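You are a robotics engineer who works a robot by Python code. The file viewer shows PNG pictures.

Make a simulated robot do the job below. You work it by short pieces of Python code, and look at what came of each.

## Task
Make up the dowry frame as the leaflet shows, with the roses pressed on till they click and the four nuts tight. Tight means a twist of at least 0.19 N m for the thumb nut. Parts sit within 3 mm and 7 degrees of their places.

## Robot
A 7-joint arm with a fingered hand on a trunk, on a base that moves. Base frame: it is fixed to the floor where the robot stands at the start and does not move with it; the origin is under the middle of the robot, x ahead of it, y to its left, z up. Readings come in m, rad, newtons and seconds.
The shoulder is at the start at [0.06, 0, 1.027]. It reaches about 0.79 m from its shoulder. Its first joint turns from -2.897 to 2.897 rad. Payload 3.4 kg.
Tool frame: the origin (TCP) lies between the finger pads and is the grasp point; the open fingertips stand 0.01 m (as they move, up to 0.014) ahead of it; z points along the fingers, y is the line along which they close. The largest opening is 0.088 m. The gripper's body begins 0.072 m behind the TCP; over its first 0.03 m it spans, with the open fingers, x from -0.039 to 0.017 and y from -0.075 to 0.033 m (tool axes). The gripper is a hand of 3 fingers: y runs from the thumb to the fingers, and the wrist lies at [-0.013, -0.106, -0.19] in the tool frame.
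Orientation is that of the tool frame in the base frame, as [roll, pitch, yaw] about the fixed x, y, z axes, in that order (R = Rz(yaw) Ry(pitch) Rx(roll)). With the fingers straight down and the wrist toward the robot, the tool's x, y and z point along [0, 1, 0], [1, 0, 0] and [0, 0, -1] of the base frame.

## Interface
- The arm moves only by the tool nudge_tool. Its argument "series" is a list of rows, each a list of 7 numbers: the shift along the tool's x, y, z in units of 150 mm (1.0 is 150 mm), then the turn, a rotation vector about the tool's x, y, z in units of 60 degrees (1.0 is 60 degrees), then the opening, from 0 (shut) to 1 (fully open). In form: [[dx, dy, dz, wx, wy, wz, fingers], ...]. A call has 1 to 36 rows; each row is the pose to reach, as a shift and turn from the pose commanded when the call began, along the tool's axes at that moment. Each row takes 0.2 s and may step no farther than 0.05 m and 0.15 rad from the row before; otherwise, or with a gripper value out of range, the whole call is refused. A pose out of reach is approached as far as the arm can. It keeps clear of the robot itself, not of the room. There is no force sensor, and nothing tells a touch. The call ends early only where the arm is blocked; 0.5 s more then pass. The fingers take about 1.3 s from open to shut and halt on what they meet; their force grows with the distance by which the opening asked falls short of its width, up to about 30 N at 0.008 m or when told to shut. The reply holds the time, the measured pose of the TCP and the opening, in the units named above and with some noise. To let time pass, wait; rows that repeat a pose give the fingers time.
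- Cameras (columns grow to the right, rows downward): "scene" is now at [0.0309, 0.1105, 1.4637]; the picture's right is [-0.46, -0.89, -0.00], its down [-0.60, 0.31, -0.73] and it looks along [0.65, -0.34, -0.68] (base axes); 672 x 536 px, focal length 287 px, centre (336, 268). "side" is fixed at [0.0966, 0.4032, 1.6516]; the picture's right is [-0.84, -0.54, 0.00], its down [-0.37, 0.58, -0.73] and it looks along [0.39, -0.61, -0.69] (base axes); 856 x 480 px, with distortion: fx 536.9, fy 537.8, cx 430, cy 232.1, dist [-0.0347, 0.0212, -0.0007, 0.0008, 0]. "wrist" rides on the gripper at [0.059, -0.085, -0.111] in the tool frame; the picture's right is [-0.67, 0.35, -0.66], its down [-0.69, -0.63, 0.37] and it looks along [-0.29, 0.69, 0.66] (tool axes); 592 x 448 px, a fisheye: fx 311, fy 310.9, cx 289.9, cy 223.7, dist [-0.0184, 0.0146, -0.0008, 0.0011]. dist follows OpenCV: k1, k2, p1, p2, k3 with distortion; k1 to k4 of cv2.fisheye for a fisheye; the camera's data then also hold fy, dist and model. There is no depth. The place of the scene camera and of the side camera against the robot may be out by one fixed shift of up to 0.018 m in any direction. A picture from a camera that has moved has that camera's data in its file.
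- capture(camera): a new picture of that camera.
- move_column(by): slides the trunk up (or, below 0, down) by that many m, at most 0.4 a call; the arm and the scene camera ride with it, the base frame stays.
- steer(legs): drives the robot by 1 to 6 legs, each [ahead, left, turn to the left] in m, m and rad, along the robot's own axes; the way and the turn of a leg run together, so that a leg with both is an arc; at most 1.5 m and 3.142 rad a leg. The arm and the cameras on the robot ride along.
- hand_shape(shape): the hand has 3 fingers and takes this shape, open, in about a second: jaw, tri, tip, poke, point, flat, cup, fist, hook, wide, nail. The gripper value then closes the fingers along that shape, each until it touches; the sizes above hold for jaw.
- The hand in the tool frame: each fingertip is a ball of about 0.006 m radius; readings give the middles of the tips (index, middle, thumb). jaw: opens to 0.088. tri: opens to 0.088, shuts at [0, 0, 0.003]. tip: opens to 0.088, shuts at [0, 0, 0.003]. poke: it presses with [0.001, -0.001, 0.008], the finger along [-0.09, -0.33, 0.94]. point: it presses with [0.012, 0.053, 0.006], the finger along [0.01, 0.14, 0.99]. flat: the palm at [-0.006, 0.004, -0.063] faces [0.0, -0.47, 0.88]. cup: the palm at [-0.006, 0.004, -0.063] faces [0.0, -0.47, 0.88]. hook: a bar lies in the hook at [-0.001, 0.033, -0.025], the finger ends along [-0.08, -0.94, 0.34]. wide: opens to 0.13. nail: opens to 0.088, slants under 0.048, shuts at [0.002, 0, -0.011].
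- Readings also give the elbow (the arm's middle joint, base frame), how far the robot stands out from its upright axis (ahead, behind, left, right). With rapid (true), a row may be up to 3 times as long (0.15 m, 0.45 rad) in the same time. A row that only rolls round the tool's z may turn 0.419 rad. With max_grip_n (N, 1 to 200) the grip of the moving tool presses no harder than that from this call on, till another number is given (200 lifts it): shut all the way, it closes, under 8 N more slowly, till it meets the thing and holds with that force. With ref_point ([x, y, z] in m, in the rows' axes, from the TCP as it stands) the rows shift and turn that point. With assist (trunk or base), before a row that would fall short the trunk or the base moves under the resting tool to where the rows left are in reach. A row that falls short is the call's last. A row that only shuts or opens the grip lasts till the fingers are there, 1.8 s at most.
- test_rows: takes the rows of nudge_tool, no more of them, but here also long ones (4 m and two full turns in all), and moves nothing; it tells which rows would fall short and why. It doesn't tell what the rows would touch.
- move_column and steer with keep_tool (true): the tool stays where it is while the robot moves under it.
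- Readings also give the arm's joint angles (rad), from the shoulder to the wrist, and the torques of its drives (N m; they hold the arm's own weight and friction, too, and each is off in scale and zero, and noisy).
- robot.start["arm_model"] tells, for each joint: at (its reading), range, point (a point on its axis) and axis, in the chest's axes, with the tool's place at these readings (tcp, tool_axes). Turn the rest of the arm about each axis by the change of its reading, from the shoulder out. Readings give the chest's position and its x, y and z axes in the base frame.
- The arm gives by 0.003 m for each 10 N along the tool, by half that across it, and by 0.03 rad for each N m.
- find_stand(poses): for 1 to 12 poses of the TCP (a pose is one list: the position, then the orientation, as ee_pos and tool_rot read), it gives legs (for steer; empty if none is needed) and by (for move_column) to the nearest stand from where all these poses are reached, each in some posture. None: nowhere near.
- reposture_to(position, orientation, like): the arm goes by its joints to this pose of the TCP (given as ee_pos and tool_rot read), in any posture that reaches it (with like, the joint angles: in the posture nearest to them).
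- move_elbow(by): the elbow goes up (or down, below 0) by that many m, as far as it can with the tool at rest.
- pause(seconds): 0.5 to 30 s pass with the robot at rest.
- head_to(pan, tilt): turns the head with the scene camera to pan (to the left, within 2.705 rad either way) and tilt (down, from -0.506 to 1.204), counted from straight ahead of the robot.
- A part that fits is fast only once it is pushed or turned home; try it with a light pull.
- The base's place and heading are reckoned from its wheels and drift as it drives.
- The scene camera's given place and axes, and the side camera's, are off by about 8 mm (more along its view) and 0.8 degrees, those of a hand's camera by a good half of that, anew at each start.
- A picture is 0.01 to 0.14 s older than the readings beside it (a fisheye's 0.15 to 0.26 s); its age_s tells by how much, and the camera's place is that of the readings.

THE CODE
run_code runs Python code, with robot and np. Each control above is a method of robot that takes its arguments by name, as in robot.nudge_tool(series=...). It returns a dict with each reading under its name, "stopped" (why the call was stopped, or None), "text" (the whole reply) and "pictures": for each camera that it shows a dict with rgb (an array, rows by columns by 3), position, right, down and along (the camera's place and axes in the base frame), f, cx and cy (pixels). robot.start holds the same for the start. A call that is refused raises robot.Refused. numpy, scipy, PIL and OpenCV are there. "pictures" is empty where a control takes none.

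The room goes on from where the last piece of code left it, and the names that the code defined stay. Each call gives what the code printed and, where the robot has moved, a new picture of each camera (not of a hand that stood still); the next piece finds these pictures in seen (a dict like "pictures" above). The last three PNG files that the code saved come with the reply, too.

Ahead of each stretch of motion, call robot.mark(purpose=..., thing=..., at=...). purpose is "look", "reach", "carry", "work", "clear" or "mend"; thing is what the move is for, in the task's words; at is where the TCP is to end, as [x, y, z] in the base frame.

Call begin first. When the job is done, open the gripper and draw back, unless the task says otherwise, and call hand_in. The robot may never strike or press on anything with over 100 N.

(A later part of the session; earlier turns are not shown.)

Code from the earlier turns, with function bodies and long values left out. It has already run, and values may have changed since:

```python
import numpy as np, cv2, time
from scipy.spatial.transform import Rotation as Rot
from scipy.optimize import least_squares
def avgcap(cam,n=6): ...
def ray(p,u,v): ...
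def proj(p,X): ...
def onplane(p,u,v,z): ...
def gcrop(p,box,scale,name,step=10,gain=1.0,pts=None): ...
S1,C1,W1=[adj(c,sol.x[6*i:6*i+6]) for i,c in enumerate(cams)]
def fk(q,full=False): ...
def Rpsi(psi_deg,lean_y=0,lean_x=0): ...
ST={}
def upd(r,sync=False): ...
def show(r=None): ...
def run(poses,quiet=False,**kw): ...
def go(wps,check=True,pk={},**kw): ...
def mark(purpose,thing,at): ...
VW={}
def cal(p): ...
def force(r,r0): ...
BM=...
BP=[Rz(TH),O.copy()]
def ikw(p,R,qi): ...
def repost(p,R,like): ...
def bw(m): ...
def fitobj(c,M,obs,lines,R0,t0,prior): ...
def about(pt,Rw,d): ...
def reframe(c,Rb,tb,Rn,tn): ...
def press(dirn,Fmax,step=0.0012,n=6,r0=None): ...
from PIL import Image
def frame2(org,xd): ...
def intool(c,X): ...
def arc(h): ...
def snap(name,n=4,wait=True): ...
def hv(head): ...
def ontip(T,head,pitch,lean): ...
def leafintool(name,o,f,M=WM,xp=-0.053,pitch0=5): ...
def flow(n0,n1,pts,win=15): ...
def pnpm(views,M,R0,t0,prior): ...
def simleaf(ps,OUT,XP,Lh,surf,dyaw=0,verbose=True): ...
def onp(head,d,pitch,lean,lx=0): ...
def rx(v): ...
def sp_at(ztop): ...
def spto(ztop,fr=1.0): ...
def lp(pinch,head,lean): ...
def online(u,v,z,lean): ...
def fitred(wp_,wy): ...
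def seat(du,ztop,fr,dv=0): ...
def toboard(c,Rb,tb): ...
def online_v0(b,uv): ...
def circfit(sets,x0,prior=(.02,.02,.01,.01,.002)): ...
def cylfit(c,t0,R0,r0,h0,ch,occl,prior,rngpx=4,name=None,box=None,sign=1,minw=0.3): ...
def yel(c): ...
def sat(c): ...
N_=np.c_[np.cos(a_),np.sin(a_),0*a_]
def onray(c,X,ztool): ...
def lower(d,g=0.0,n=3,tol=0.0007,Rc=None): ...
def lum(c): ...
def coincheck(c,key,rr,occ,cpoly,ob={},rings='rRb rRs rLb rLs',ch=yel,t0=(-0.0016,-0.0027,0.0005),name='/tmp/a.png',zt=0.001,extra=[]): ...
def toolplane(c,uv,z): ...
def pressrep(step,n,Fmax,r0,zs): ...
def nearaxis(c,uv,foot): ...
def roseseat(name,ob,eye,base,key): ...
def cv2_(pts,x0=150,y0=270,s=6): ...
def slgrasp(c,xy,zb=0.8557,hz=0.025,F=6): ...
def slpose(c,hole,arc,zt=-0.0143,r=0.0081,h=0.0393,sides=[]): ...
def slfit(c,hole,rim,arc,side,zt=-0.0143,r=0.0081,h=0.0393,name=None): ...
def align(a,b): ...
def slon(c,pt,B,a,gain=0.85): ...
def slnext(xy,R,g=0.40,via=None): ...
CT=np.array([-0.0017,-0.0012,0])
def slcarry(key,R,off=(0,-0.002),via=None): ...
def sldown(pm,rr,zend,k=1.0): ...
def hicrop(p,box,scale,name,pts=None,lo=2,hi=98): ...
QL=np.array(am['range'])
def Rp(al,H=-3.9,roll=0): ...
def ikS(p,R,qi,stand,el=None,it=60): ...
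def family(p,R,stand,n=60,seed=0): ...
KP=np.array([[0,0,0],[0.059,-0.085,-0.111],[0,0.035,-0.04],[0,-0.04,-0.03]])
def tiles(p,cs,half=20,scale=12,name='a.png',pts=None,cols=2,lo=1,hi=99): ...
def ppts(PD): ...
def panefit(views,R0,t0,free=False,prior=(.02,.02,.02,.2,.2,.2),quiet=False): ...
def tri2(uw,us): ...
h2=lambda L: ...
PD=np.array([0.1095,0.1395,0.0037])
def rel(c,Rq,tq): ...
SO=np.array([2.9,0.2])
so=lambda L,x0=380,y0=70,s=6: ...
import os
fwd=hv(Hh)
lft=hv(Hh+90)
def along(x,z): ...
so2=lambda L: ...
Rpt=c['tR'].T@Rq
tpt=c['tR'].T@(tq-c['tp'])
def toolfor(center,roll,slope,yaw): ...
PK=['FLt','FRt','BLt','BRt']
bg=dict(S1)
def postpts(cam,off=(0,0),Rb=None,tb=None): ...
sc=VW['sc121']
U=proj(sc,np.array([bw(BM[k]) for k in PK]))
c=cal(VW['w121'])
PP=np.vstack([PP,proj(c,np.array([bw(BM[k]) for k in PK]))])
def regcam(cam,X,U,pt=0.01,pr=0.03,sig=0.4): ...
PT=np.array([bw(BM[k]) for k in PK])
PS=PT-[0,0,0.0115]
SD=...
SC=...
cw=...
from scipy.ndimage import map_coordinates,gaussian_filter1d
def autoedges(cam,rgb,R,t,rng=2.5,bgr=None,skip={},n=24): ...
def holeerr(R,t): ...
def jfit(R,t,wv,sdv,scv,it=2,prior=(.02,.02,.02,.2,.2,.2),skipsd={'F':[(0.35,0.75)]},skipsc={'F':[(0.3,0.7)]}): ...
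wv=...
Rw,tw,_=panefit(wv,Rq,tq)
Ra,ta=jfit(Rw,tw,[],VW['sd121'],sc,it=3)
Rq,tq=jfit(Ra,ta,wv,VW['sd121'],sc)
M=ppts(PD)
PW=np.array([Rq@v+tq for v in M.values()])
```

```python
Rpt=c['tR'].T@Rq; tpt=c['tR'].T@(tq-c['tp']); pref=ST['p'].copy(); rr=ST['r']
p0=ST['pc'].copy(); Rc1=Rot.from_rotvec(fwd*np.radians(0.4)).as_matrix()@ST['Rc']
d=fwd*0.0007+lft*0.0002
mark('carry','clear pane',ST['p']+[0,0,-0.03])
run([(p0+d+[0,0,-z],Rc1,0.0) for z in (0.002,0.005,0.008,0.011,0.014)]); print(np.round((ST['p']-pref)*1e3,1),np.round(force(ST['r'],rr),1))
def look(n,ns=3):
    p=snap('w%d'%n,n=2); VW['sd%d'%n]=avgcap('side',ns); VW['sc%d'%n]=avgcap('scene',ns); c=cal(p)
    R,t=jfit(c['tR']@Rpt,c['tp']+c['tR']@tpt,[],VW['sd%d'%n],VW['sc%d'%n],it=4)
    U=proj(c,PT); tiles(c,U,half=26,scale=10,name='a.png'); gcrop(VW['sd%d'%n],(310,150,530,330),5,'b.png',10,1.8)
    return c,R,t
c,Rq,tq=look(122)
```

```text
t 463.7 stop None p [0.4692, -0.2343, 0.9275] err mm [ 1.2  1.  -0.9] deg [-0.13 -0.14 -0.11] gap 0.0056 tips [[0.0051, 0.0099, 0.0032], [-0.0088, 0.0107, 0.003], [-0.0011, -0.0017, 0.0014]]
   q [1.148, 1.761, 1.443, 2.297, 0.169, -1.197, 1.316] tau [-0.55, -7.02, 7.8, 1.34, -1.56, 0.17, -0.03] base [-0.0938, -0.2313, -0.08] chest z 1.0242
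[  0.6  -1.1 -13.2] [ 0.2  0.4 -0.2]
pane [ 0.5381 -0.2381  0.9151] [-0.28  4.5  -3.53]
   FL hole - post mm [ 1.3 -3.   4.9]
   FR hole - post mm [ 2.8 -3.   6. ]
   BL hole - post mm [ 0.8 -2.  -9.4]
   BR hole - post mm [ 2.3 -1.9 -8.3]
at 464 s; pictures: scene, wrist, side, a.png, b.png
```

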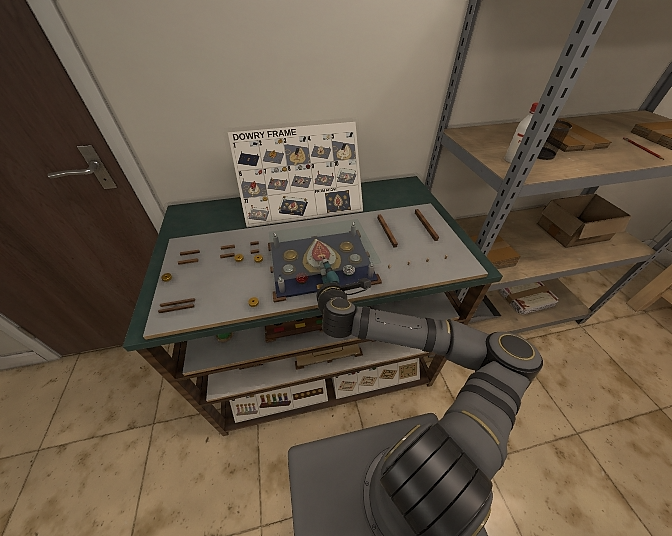

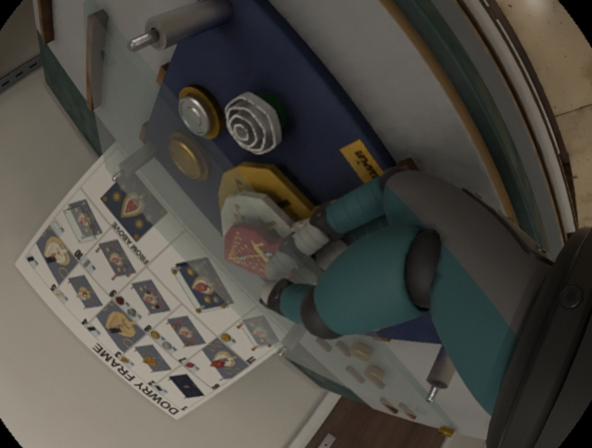

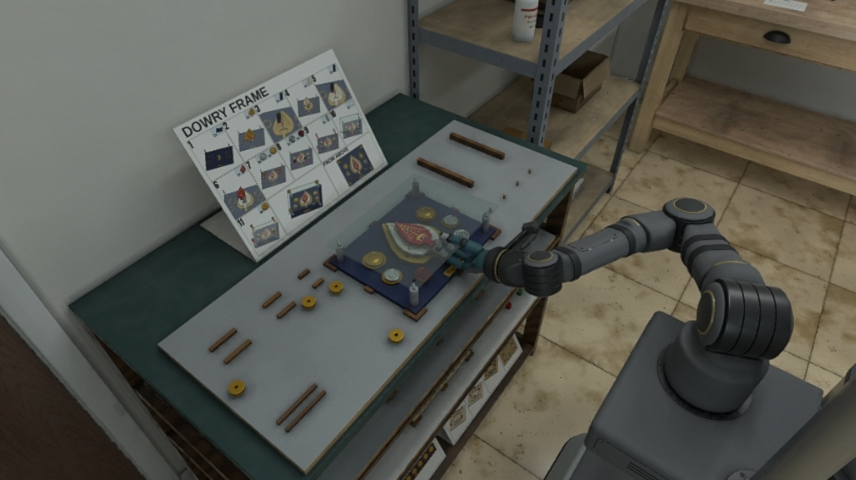

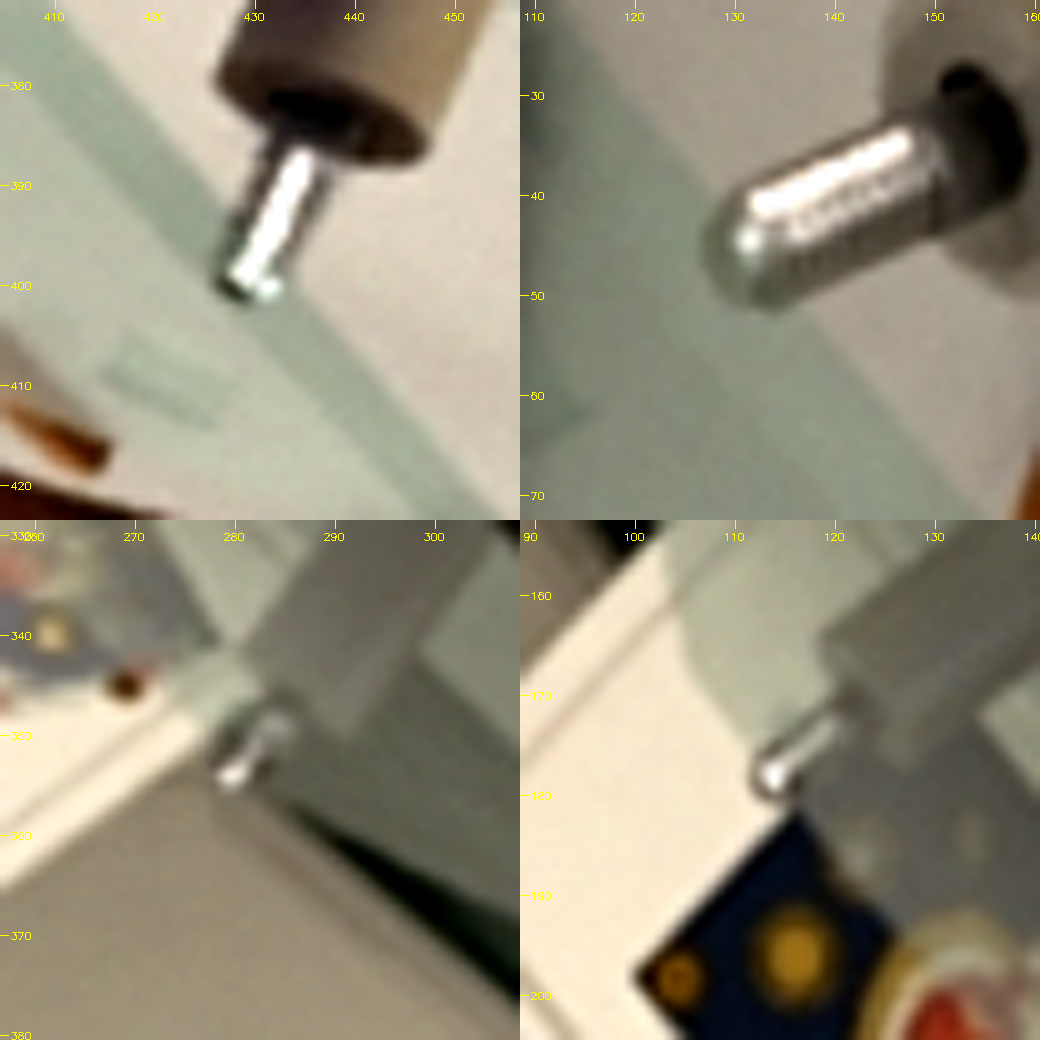

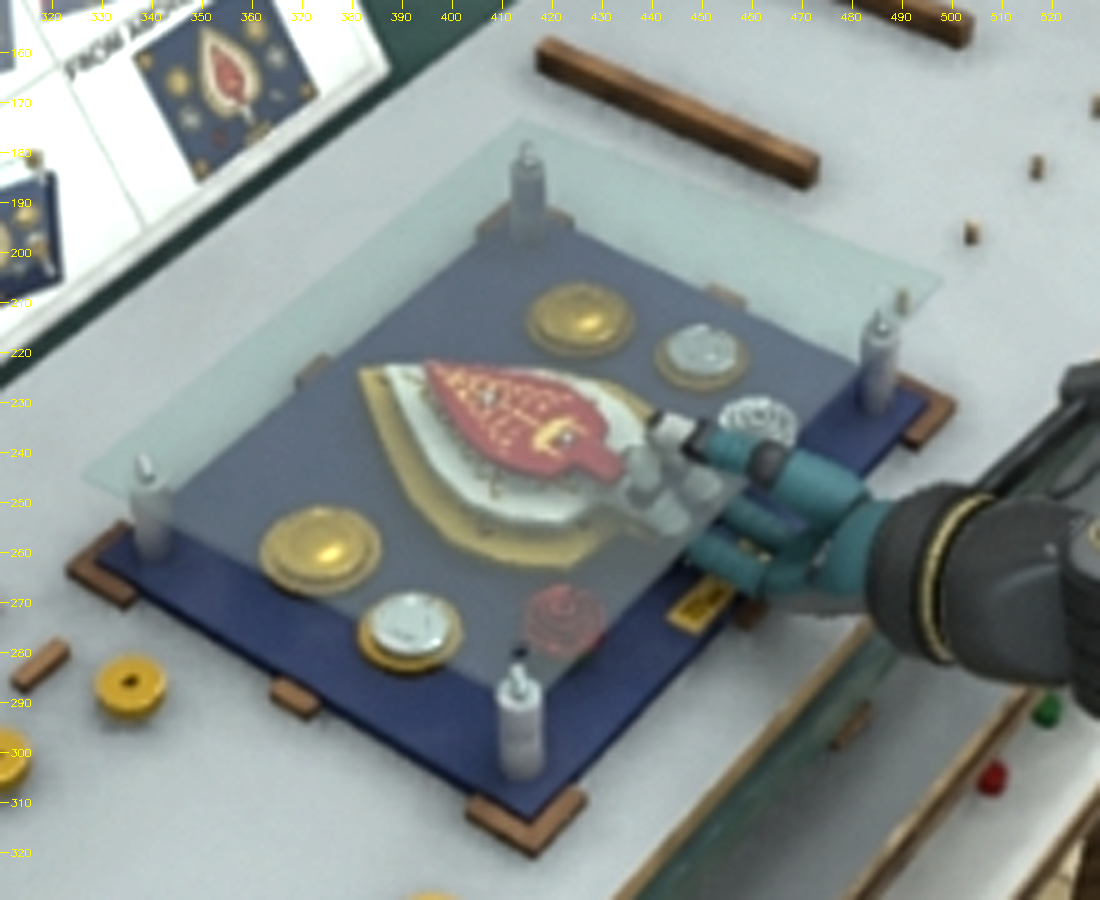

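```python
cw=regcam(c,np.vstack([PT,PS[[0,1]]]),np.array([(430.7,398.8),(130.5,45.8),(280.0,353.5),(114.0,177.7),(436.3,382.8),(154.3,35)]),pt=0.003,pr=0.008,sig=0.6)
wv=[(cw,dict(BRt=(105.3,167.0),FLh=(421.7,409.8)),[(('FRb','FLb'),[(120,31),(150,68.5),(417,384),(440,411)])])]
def jfit2(R0,t0,wv,sdv,eng=('BL','BR')):
    e1,_=autoedges(SD,sdv['rgb'],R0,t0,2,bg['rgb'],{'F':[(0.3,0.75)]}); vs=wv+[(SD,{},e1)]; M=ppts(PD)
    def res(x):
        R=Rot.from_rotvec(x[3:6]).as_matrix()@R0; t=t0+x[:3]; out=[]
        for cam,ob,ed in vs:
            for k,u in ob.items(): out+=list((proj(cam,R@M[k]+t)-u)/0.5)
            for (k1,k2),U in ed:
                n=np.cross(R@M[k1]+t-cam['position'],R@M[k2]+t-cam['position']); n/=np.linalg.norm(n)
                for u in U: d=ray(cam,*u); out.append(d@n/np.linalg.norm(d)*cam['f']/0.6)
        for k in eng: out+=list((R@M[k+'h']+t-bw(BM[k+'t']))[:2]/0.0004)
        return np.array(out)
    x=least_squares(res,np.zeros(6),loss='soft_l1',x_scale=1e-3).x; R=Rot.from_rotvec(x[3:6]).as_matrix()@R0; t=t0+x[:3]
    print(np.round(Rot.from_matrix(R).as_euler('xyz',True),2)); holeerr(R,t); return R,t
Rq,tq=jfit2(Rq,tq,wv,VW['sd122']); rel(c,Rq,tq)
c98=cal(VW['w98'])
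for nm,u,z in [('red',(164,74.5),0.899),('white',(141,69.5),0.8855),('gold',(120,69),0.872)]: print(nm,np.round(BP[0].T@(onplane(c98,*u,z)-BP[1]-[0.002,-0.003,0])*1e3,1))
```

```text
reg [-0.2  1.4 -1.1  0.5 -3.1  4.2] res [-1.4 -0.4  0.6 -0.1  1.1  0.3 -0.4 -0.1  0.4  0.3 -0.4  0.1]
[-0.12  4.72 -3.78]
   FL hole - post mm [ 0.3 -0.5  7.9]
   FR hole - post mm [ 0.6 -0.5  8.4]
   BL hole - post mm [-0.4 -0.3 -7. ]
   BR hole - post mm [ 0.  -0.3 -6.5]
tips in pane frame (from edge, left, above bottom) mm [[48.1, -7.1, -3.5], [48.1, 6.7, -5.3], [42.2, -0.3, 6.2]]
{'FLb': [0.4368, -0.0895, 0.9262], 'FRb': [0.4185, -0.3679, 0.9268], 'BLb': [0.6546, -0.1039, 0.9082], 'BRb': [0.6363, -0.3823, 0.9088]}
red [-46.8   4.1  33. ]
white [-68.6   5.6  19.5]
gold [-87.2   3.4   6. ]
at 464 s; pictures: none, as the robot has not moved
```

```python
p0=ST['pc'].copy(); Rc0=ST['Rc']; rr=ST['r']; pref=ST['p'].copy(); piv=np.array([0,0.004,0.002]); Pv=p0+Rc0@piv
d=lft*0.0007-fwd*0.0004
ps=[]
for z,a in ((0.001,3),(0.003,7),(0.006,11),(0.009,13),(0.012,14),(0.0145,14)):
    R_=Rot.from_rotvec(lft*np.radians(a)).as_matrix()@Rc0; ps.append((Pv+d+[0,0,-z]-R_@piv,R_,0.0))
run(ps,max_grip_n=12); print(np.round((ST['p']+ST['R']@piv-pref-Rc0@piv)*1e3,1),np.round(force(ST['r'],rr),1))
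p=snap('w123',n=2); VW['sd123']=avgcap('side',3); c=cal(p)
tiles(c,proj(c,PT),half=26,scale=10,name='a.png'); gcrop(VW['sd123'],(310,150,530,330),5,'b.png',10,1.8)
```

```text
t 465.9 stop None p [0.4692, -0.2334, 0.9136] err mm [ 0.7  1.2 -0.9] deg [-0.06 -0.13  0.03] gap 0.0057 tips [[0.0036, 0.0093, 0.0024], [-0.0088, 0.0107, 0.003], [-0.0011, -0.0017, 0.0014]]
   q [1.098, 1.695, 1.566, 2.238, 0.564, -1.262, 1.183] tau [0.13, -7.65, 6.22, 0.17, -0.36, -0.25, -0.04] base [-0.0938, -0.2313, -0.08] chest z 1.0242
[ -0.9   0.8 -14.3] [-2.   1.2  6.9]
at 466 s; pictures: scene, wrist, side, a.png, b.png
```

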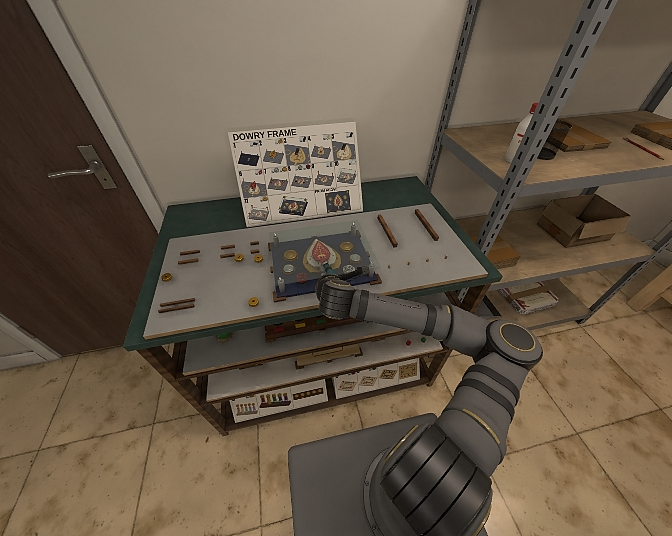

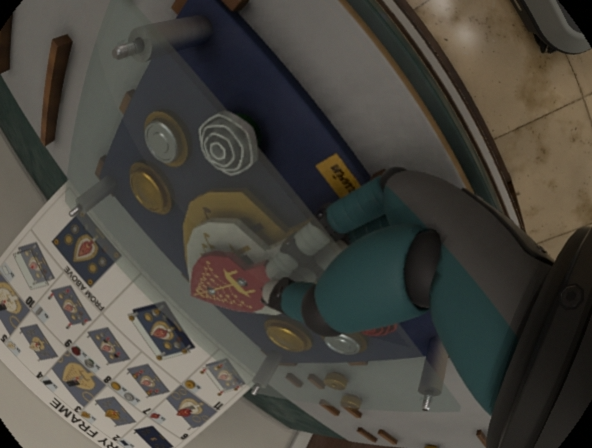

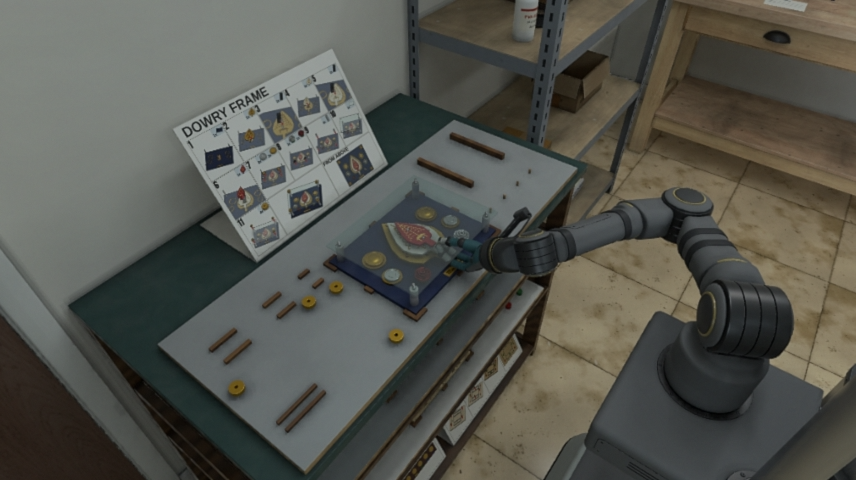

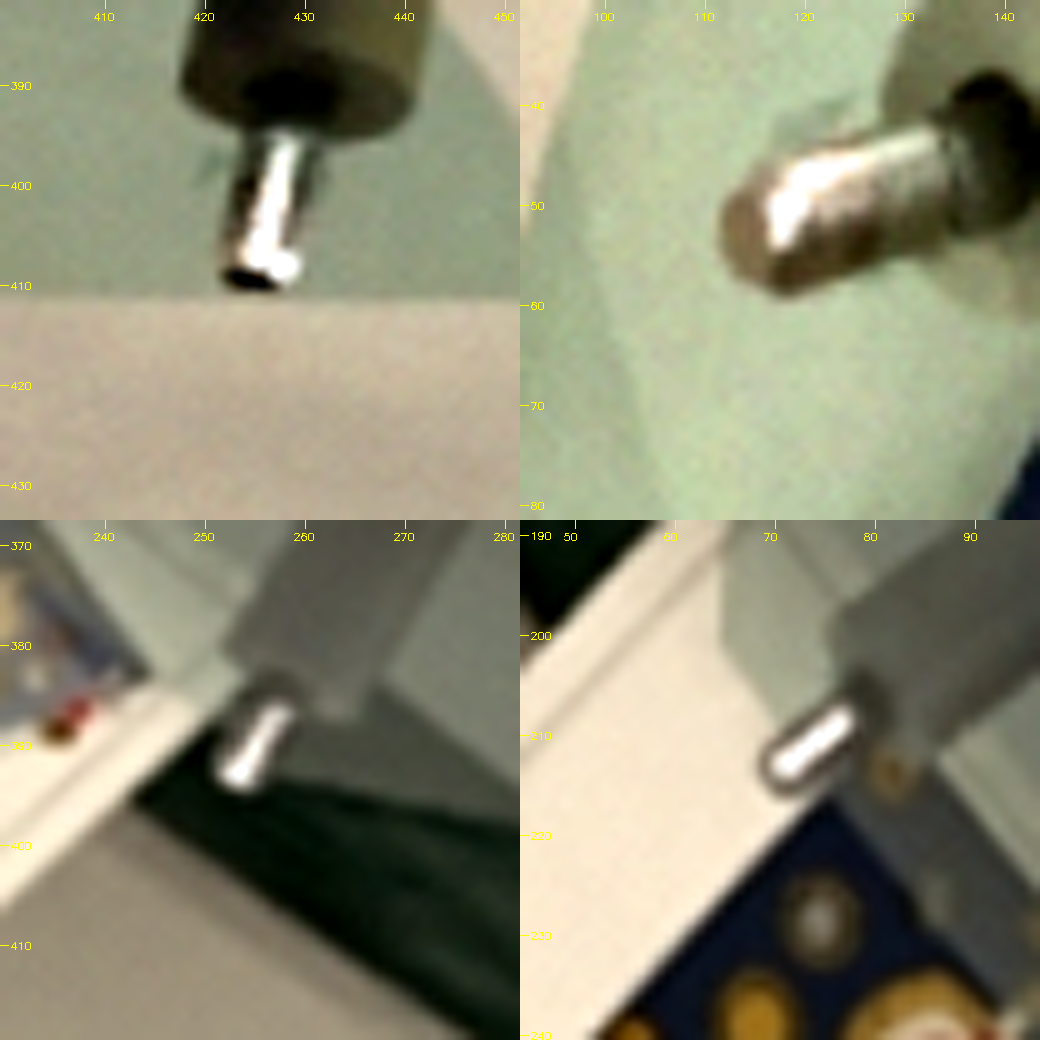

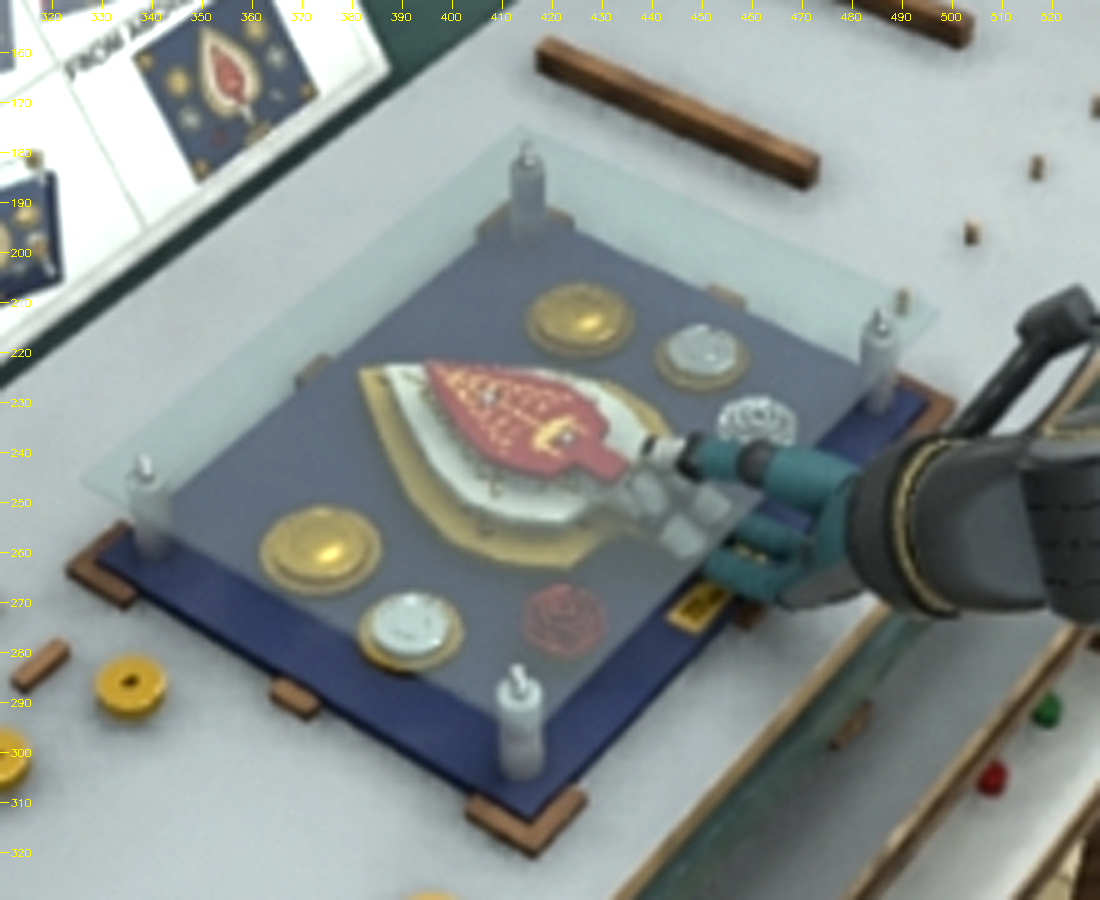

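```python
p0=ST['pc'].copy(); Rc0=ST['Rc']; rr=ST['r']; Rl=lambda a:Rot.from_rotvec(lft*np.radians(a)).as_matrix()@Rc0
mark('clear','clear pane',p0-fwd*0.07)
run([(p0+[0,0,0.001],Rc0,0.12)],quiet=True)
go([(p0-fwd*0.018+[0,0,0.0005],Rl(5),0.13),(p0-fwd*0.032+[0,0,-0.003],Rl(9),0.16),(p0-fwd*0.068+[0,0,-0.003],Rl(14),0.2)],pk=dict(v=0.012,w=0.06,acc=0.005,blend=0.008))
p=snap('w124',n=3); VW['sd124']=avgcap('side',4); c=cal(p); gcrop(p,(0,0,592,448),2,'a.png',20,1.6); gcrop(VW['sd124'],(310,150,530,330),5,'b.png',10,1.8)
```

```text
t 469.4 stop None p [0.4001, -0.2286, 0.9099] err mm [-0.6  1.4 -1.6] deg [-0.08 -0.1  -0.  ] gap 0.0182 tips [[0.0045, 0.0149, 0.0035], [-0.0087, 0.0136, 0.0028], [0.0001, -0.0153, 0.0023]]
   q [1.159, 1.655, 1.696, 2.391, 0.923, -1.463, 1.143] tau [-0.31, -6.83, 6.04, 0.1, -0.51, 0.11, -0.03] base [-0.0939, -0.2313, -0.08] chest z 1.0227
at 470 s; pictures: scene, wrist, side, a.png, b.png
```

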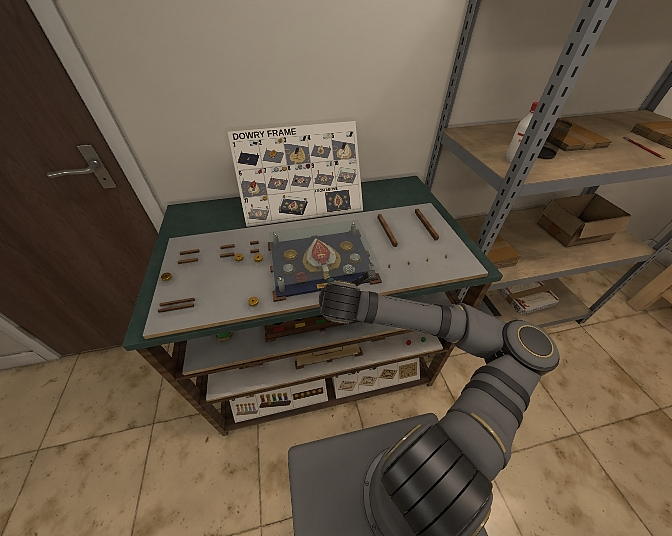

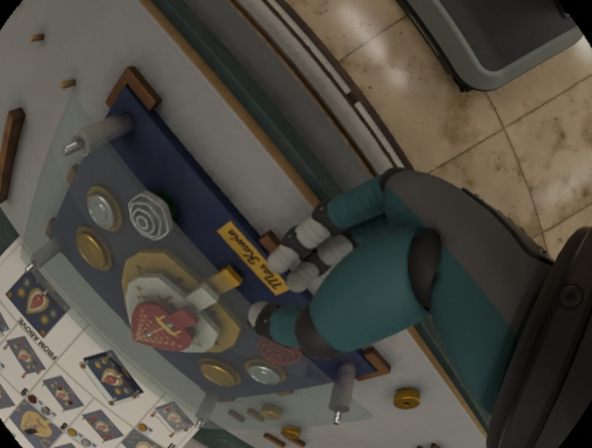

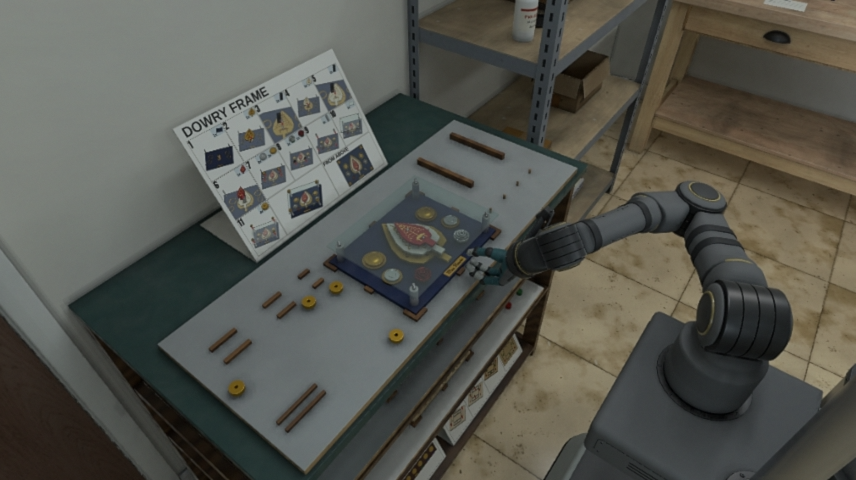

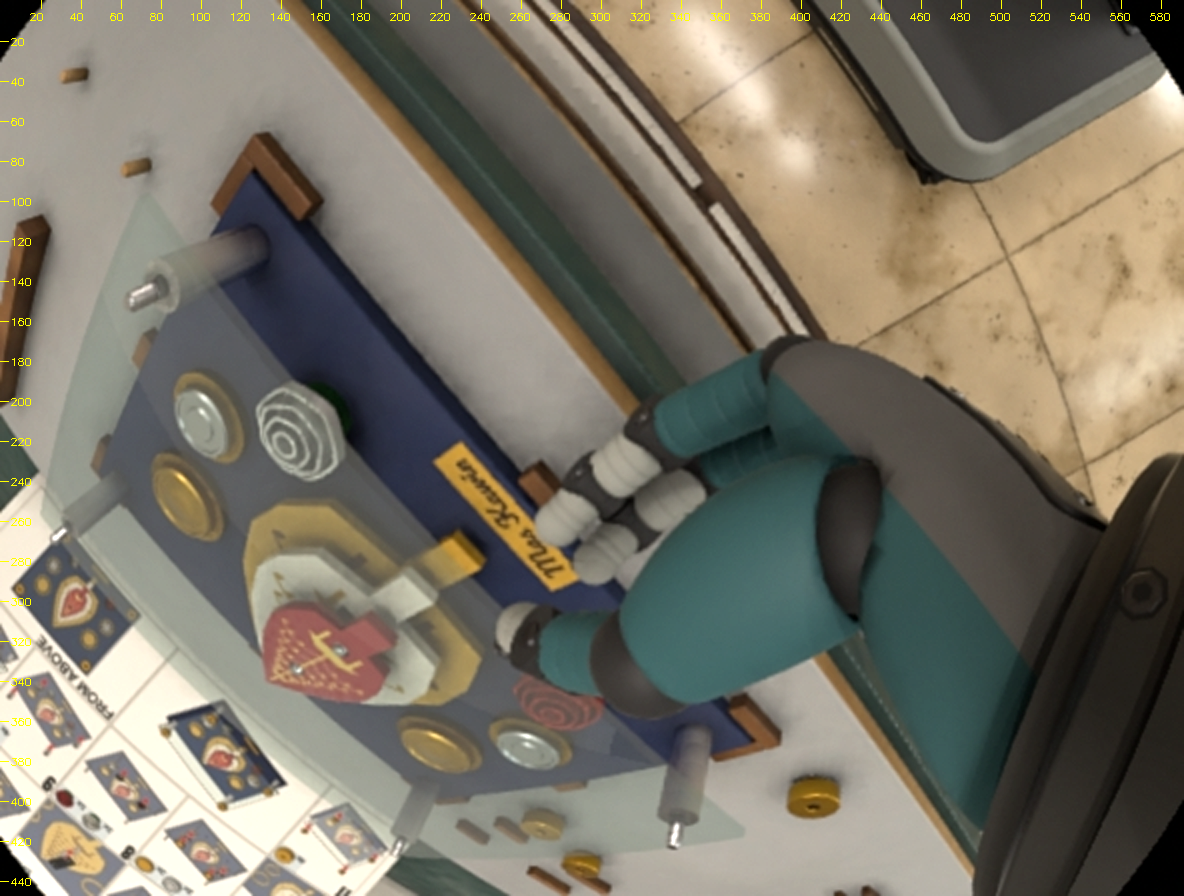

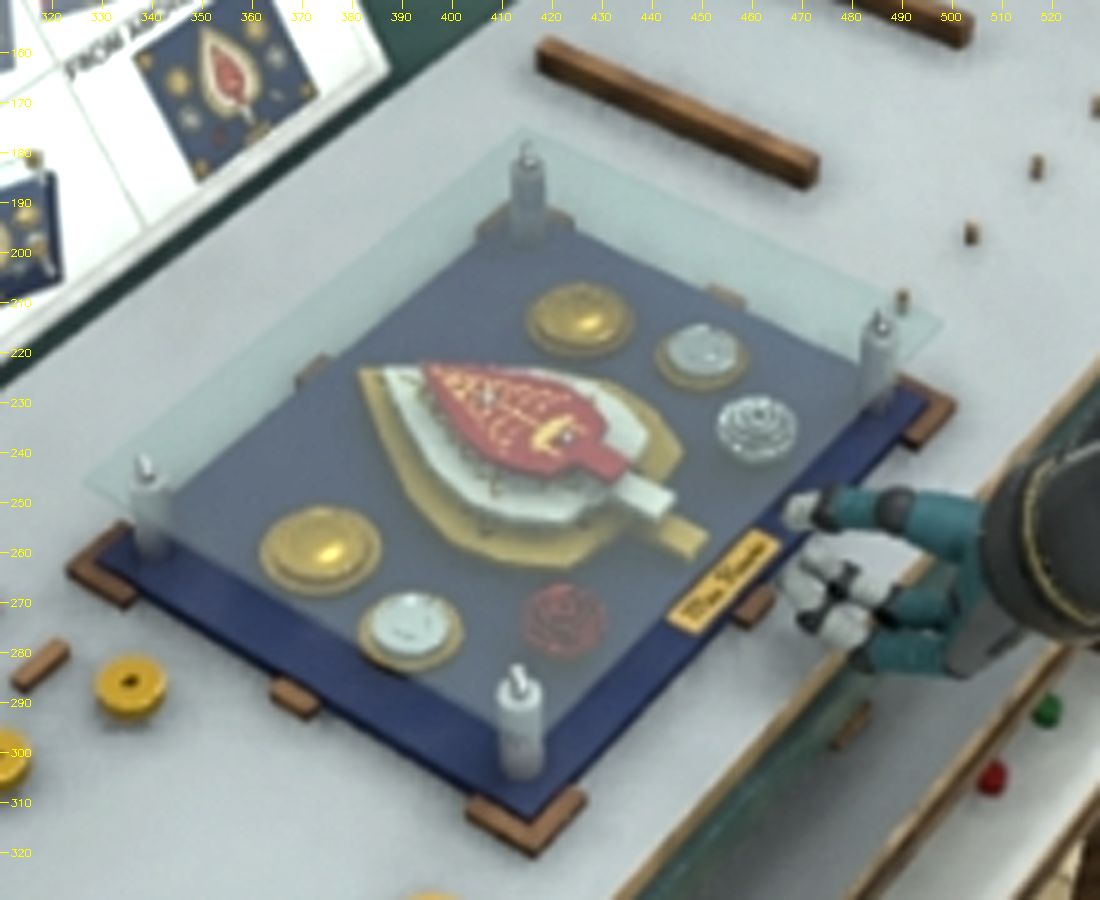

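```python
ims=[]
for im_ in (bg,VW['sd122'],VW['sd124']):
    hicrop(im_,(375,212,460,270),6,'_u.png'); ims.append(Image.open('_u.png').copy())
im=Image.new('RGB',(1020,696)); im.paste(ims[0],(0,0)); im.paste(ims[1],(510,0)); im.paste(ims[2],(0,348)); os.remove('_u.png'); im.save('a.png')
VW['bg']=bg
print(np.round(flow('sd122','sd124',[(398,225),(408,232),(420,237),(386,226),(410,252),(420,260),(374,259),(426,213)],9),2))
R0_,t0_=BP[0],BP[1]+[0,0,0.0393]
Rq,tq=jfit2(R0_,t0_,[],VW['sd124'],eng=('FL','FR','BL','BR'))
tiles(c,proj(c,PT),half=20,scale=12,name='b.png')
```

```text
[[-0.54  0.19]
 [-0.13 -0.04]
 [-0.13 -0.19]
 [-0.26  0.44]
 [-0.   -0.19]
 [ 0.01 -0.04]
 [ 0.01 -0.03]
 [ 0.   -0.01]]
[ 0.08  0.13 -3.85]
   FL hole - post mm [ -0.6  -0.3 -11.4]
   FR hole - post mm [ -0.5  -0.3 -11.7]
   BL hole - post mm [ -0.6  -0.3 -11.8]
   BR hole - post mm [ -0.5  -0.3 -12.1]
at 470 s; pictures: a.png, b.png
```

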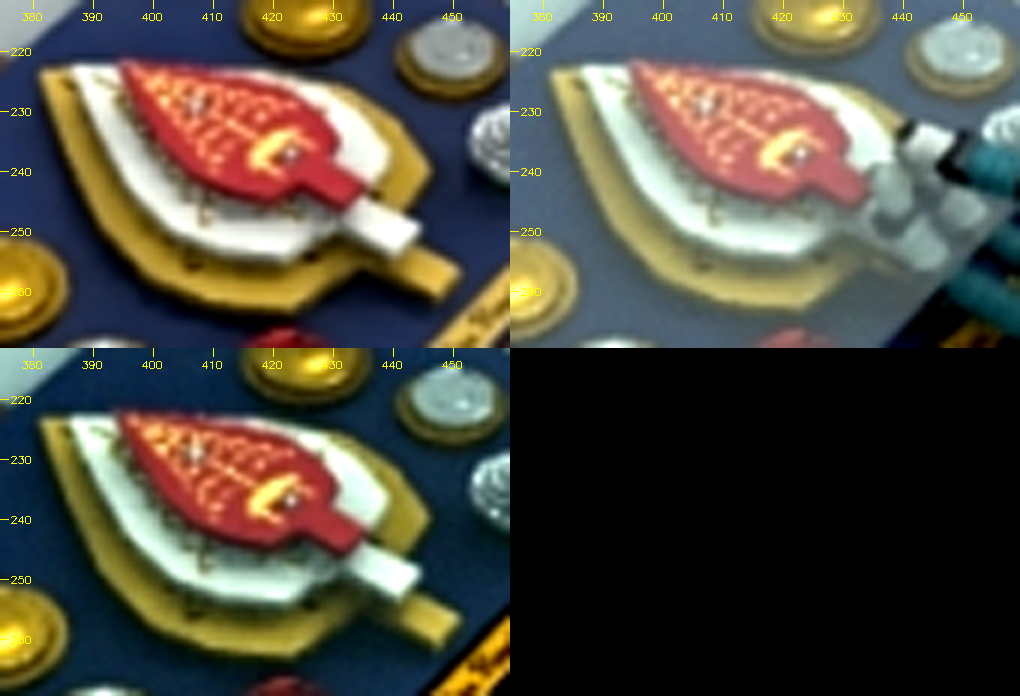

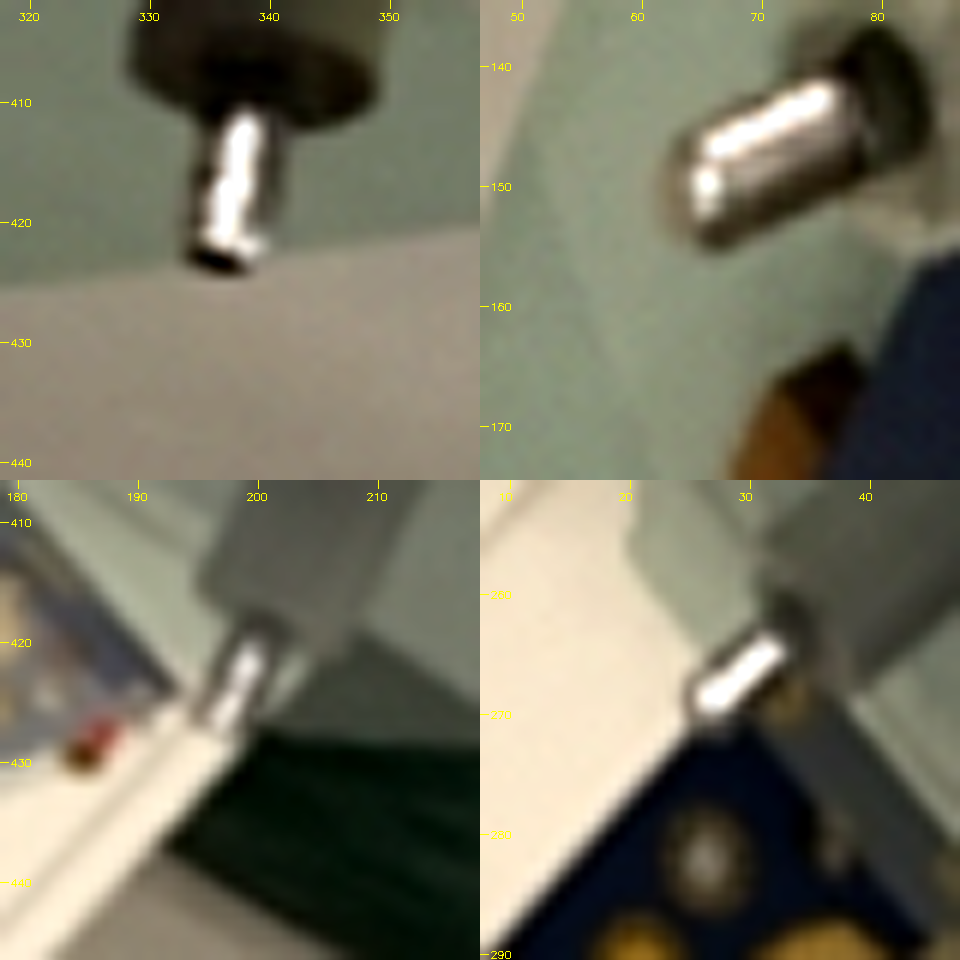

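```python
S3_=(-0.094,-0.2313,-0.08,1.0227); S4_=(0.045,-0.135,-0.08,1.0227)
def rollrange(P,st,q0_):
    out=[]
    for sg in (1,-1):
        rad=np.degrees(np.arctan2(P[1]-st[1],P[0]-st[0]-0.06)); q,e,_=ikS(P,Rpsi(rad),q0_,st); ps=rad
        while abs(ps-rad)<200:
            q2,e,pts=ikS(P,Rpsi(ps+sg*5),q,st)
            if e>5e-4 or q2[3]<0.45 or np.minimum(q2-QL[:,0],QL[:,1]-q2).min()<0.06: break
            q=q2; ps+=sg*5
        out.append((round(ps),np.round(q,2).tolist()))
    return out
for k in PK: print(k,rollrange(bw(BM[k])+[0,0,0.003],S4_,[1.1,1.1,1.5,1.8,-0.7,0.9,0.3]))
Nh=np.array([0.440,-0.030,0.93]); Rn=Rpsi(50)
qn,e,pts=ikS(Nh,Rn,[1.2,1.03,1.7,2.33,-0.74,0.7,-0.2],S4_); print(np.round(qn,2),e,np.round(pts[3],2))
qs,e,_=ikS([0.40,-0.229,0.985],Rp(25),ST['q'],S3_); print(np.round(qs,2),e)
def fkS(q,st):
    A=Rot.from_rotvec([0,0,st[2]]).as_matrix(); c0=np.array([st[0]-0.002,st[1]+0.0015,st[3]]); p,R,pts,_=fk(q,True); return A@p+c0,A@R,pts@A.T+c0
for f in np.linspace(0,1,9):
    p_,R_,pts=fkS(qs+(qn-qs)*f,S4_); print(round(f,2),'tcp',np.round(p_,3),'cam',np.round(p_+R_@KP[1],2),'wrist',np.round(pts[5],2),'elbow',np.round(pts[3],2))
c=cal(VW['w106']); print(onplane(c,224.5,223.5,0.868)); c=cal(VW['w102']); print(onplane(c,159.7,224,0.868),onplane(c,193,168.7,0.868),onplane(c,203,33.5,0.868))
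```

```text
FLt [(154, [0.78, 1.43, 1.71, 1.54, -0.81, 1.94, -1.84]), (-181, [2.39, -0.72, 2.31, 1.5, 0.41, 1.8, 2.92])]
FRt [(107, [1.33, 1.43, 1.68, 1.31, -0.83, 1.91, -1.8]), (-173, [2.79, -0.92, 2.05, 1.39, 0.29, 1.69, 2.2])]
BLt [(97, [0.36, 1.41, 1.55, 0.52, -0.82, 1.69, -1.51]), (-103, [-0.11, 1.13, 0.61, 0.63, -1.08, 1.84, 2.13])]
BRt [(51, [0.88, 1.39, 1.53, 0.65, -0.83, 1.44, -1.2]), (-114, [0.32, 1.15, 0.61, 0.58, -1.17, 1.71, 1.89])]
[ 1.37  0.84  1.8   2.32 -0.84  0.59 -0.07] 1.2497887123140726e-06 [ 0.16 -0.32  1.2 ]
[ 1.    1.54  2.01  2.13  1.39 -1.71  1.06] 8.957471556056208e-08
0.0 tcp [ 0.539 -0.133  0.985] cam [ 0.47 -0.19  1.11] wrist [ 0.41 -0.11  1.16] elbow [ 0.25 -0.35  1.04]
0.12 tcp [ 0.594 -0.123  1.051] cam [ 0.49 -0.18  1.15] wrist [ 0.41 -0.11  1.16] elbow [ 0.24 -0.36  1.07]
0.25 tcp [ 0.616 -0.097  1.126] cam [ 0.49 -0.16  1.19] wrist [ 0.4  -0.11  1.16] elbow [ 0.23 -0.36  1.09]
0.38 tcp [ 0.605 -0.048  1.184] cam [ 0.48 -0.12  1.23] wrist [ 0.4  -0.11  1.16] elbow [ 0.22 -0.36  1.11]
0.5 tcp [0.569 0.012 1.2  ] cam [ 0.45 -0.07  1.24] wrist [ 0.39 -0.11  1.15] elbow [ 0.21 -0.36  1.13]
0.62 tcp [0.524 0.062 1.167] cam [ 0.41 -0.03  1.21] wrist [ 0.39 -0.11  1.14] elbow [ 0.19 -0.35  1.15]
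0.75 tcp [0.484 0.08  1.092] cam [ 0.38 -0.    1.16] wrist [ 0.39 -0.11  1.14] elbow [ 0.18 -0.34  1.17]
0.88 tcp [0.456 0.049 1.003] cam [ 0.35 -0.01  1.1 ] wrist [ 0.38 -0.11  1.13] elbow [ 0.17 -0.33  1.18]
1.0 tcp [ 0.44 -0.03  0.93] cam [ 0.34 -0.06  1.04] wrist [ 0.38 -0.12  1.12] elbow [ 0.16 -0.32  1.2 ]
[ 0.44072159 -0.03266662  0.868     ]
[ 0.6014785  -0.06156026  0.868     ] [ 0.62134483 -0.00675001  0.868     ] [0.59959235 0.19112691 0.868     ]
at 470 s; pictures: none, as the robot has not moved
```

```python
NU={'N4':np.array([0.4407,-0.0320]),'N3':np.array([0.6015,-0.0610]),'N2':np.array([0.6213,-0.006]),'N1':np.array([0.5990,0.1920])}
Nh=np.r_[NU['N4'],0.905]-Rn@CT
mark('reach','thumb nut',Nh)
go([(ST['pc']+[0,0,0.03],Rp(16),0.3),([0.405,-0.229,0.985],Rp(25),0.48)])
r=robot.steer(legs=[[0.131,0.107,0]]); upd(r,True); show(); print(r['stopped'])
b=r['robot x, y, heading']; S4_=(b[0],b[1],b[2],r['chest position'][2])
Nh2=Nh+[0,0,0.035]; qn,e,_=ikS(Nh2,Rn,qn,S4_); print(np.round(qn,2),e)
repost(Nh2,Rn,qn)
r=robot.head_to(pan=-0.25,tilt=0.92); upd(r)
p=snap('w125',wait=False); gcrop(p,(0,0,592,448),2,'a.png',20,1.6)
```

```text
t 471.4 stop None p [0.4059, -0.2278, 0.9836] err mm [ 0.9  1.2 -1.4] deg [0.12 0.1  0.05] gap 0.0421 tips [[0.0053, 0.0267, 0.0026], [-0.0084, 0.0268, 0.0025], [0.0, -0.0277, 0.0011]]
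   q [0.979, 1.536, 2.005, 2.096, 1.382, -1.702, 1.051] tau [-0.15, -7.6, 5.94, -0.78, -0.37, 0.2, -0.03] base [-0.0938, -0.2313, -0.08] chest z 1.0196
t 472.9 stop None p [0.5428, -0.1305, 0.9843] err mm [0. 0. 0.] deg [0. 0. 0.] gap 0.0421 tips [[0.0053, 0.0267, 0.0026], [-0.0084, 0.0268, 0.0025], [0.0, -0.0277, 0.0011]]
   q [0.981, 1.536, 2.005, 2.096, 1.384, -1.702, 1.052] tau [0.17, -8.16, 6.33, -0.51, -0.27, 0.08, -0.03] base [0.0449, -0.1352, -0.08] chest z 1.0206
None
[ 1.39  0.85  1.84  2.3  -0.81  0.63 -0.08] 2.2634166089850666e-06
t 476.3 stop None p [0.4401, -0.0297, 0.9402] err mm [-0.1  0.3  0.2] deg [ 0.23 -0.05 -0.37] gap 0.0421 tips [[0.0053, 0.0267, 0.0026], [-0.0084, 0.0268, 0.0025], [0.0, -0.0277, 0.0011]]
   q [1.388, 0.829, 1.827, 2.292, -0.778, 0.614, -0.103] tau [0.29, -4.12, 4.83, -3.14, 0.06, -0.46, 0.05] base [0.0448, -0.1353, -0.08] chest z 1.0206
at 477 s; pictures: scene, wrist, side, a.png
```

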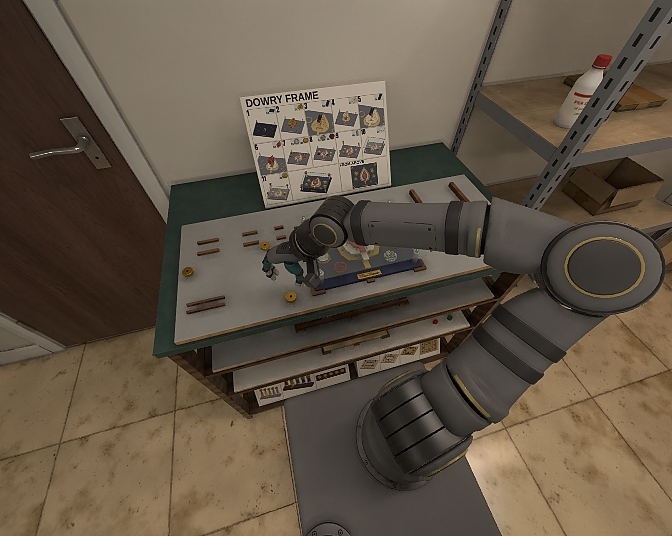

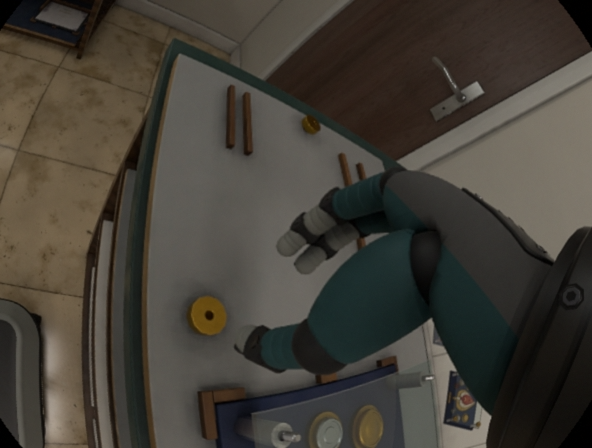

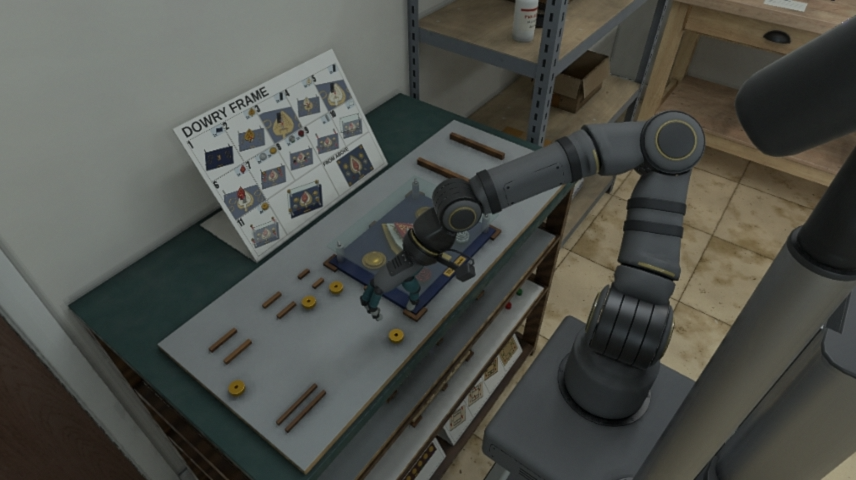

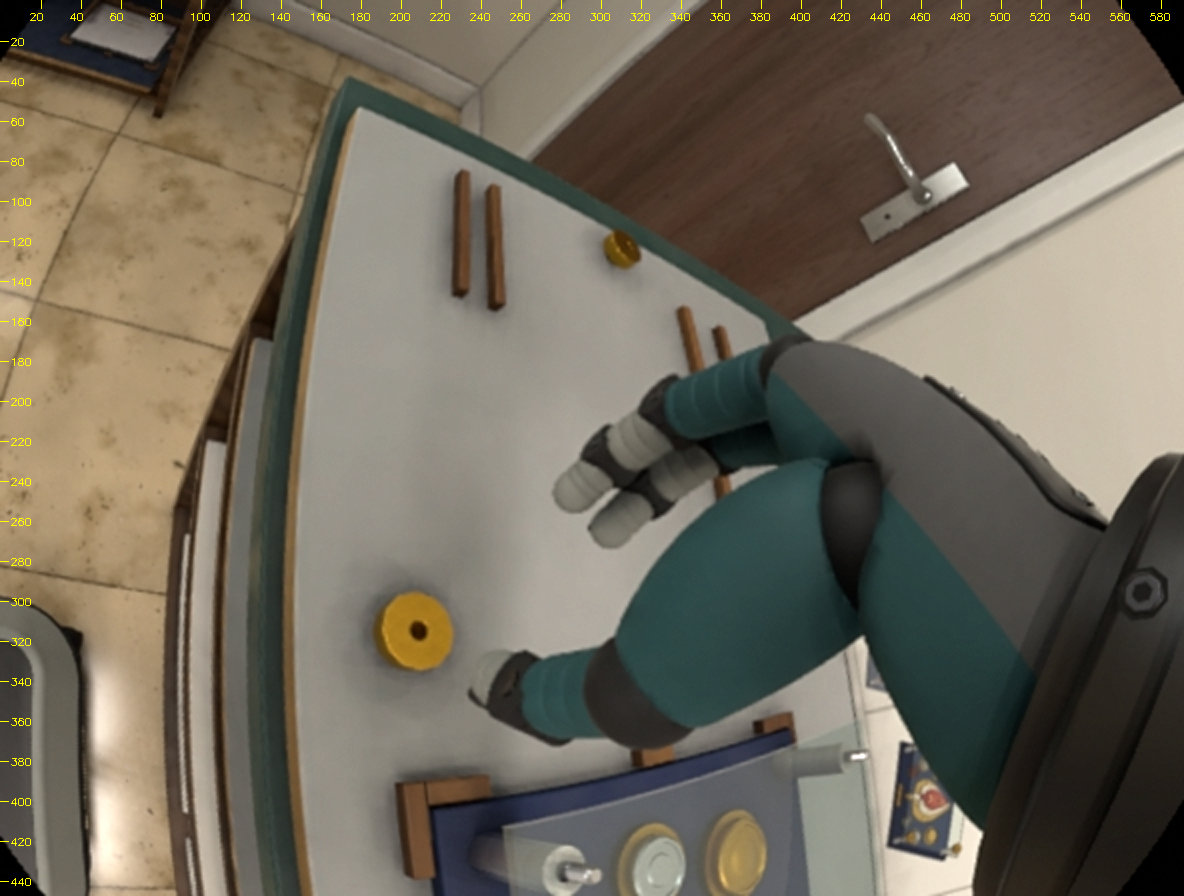

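```python
c=cal(VW['w125'])
t0=onplane(c,209.2,315.2,0.868); print(t0)
tN,RN,rN,hN=cylfit(c,t0,np.eye(3),0.013,0.012,yel(c),[],[.005,.005,.003,1e-4,1e-4,.002,.003],3,'a.png',box=(175,280,245,350))
gcrop(c,(225,360,445,448),5,'b.png',10,1.6,pts=proj(c,PT))
im=Image.fromarray(VW['w121']['rgb']).crop((130,230,310,400)).resize((1080,1020),Image.BICUBIC).rotate(132,Image.BICUBIC); im.save('c.png')
```

```text
[ 0.44023458 -0.03155373  0.868     ]
cyl [ 0.4406 -0.0313  0.8679] tilt [ 0. -0.] r,h [12.3  9.4] n 92 med px 0.22
at 477 s; pictures: a.png, b.png, c.png
```

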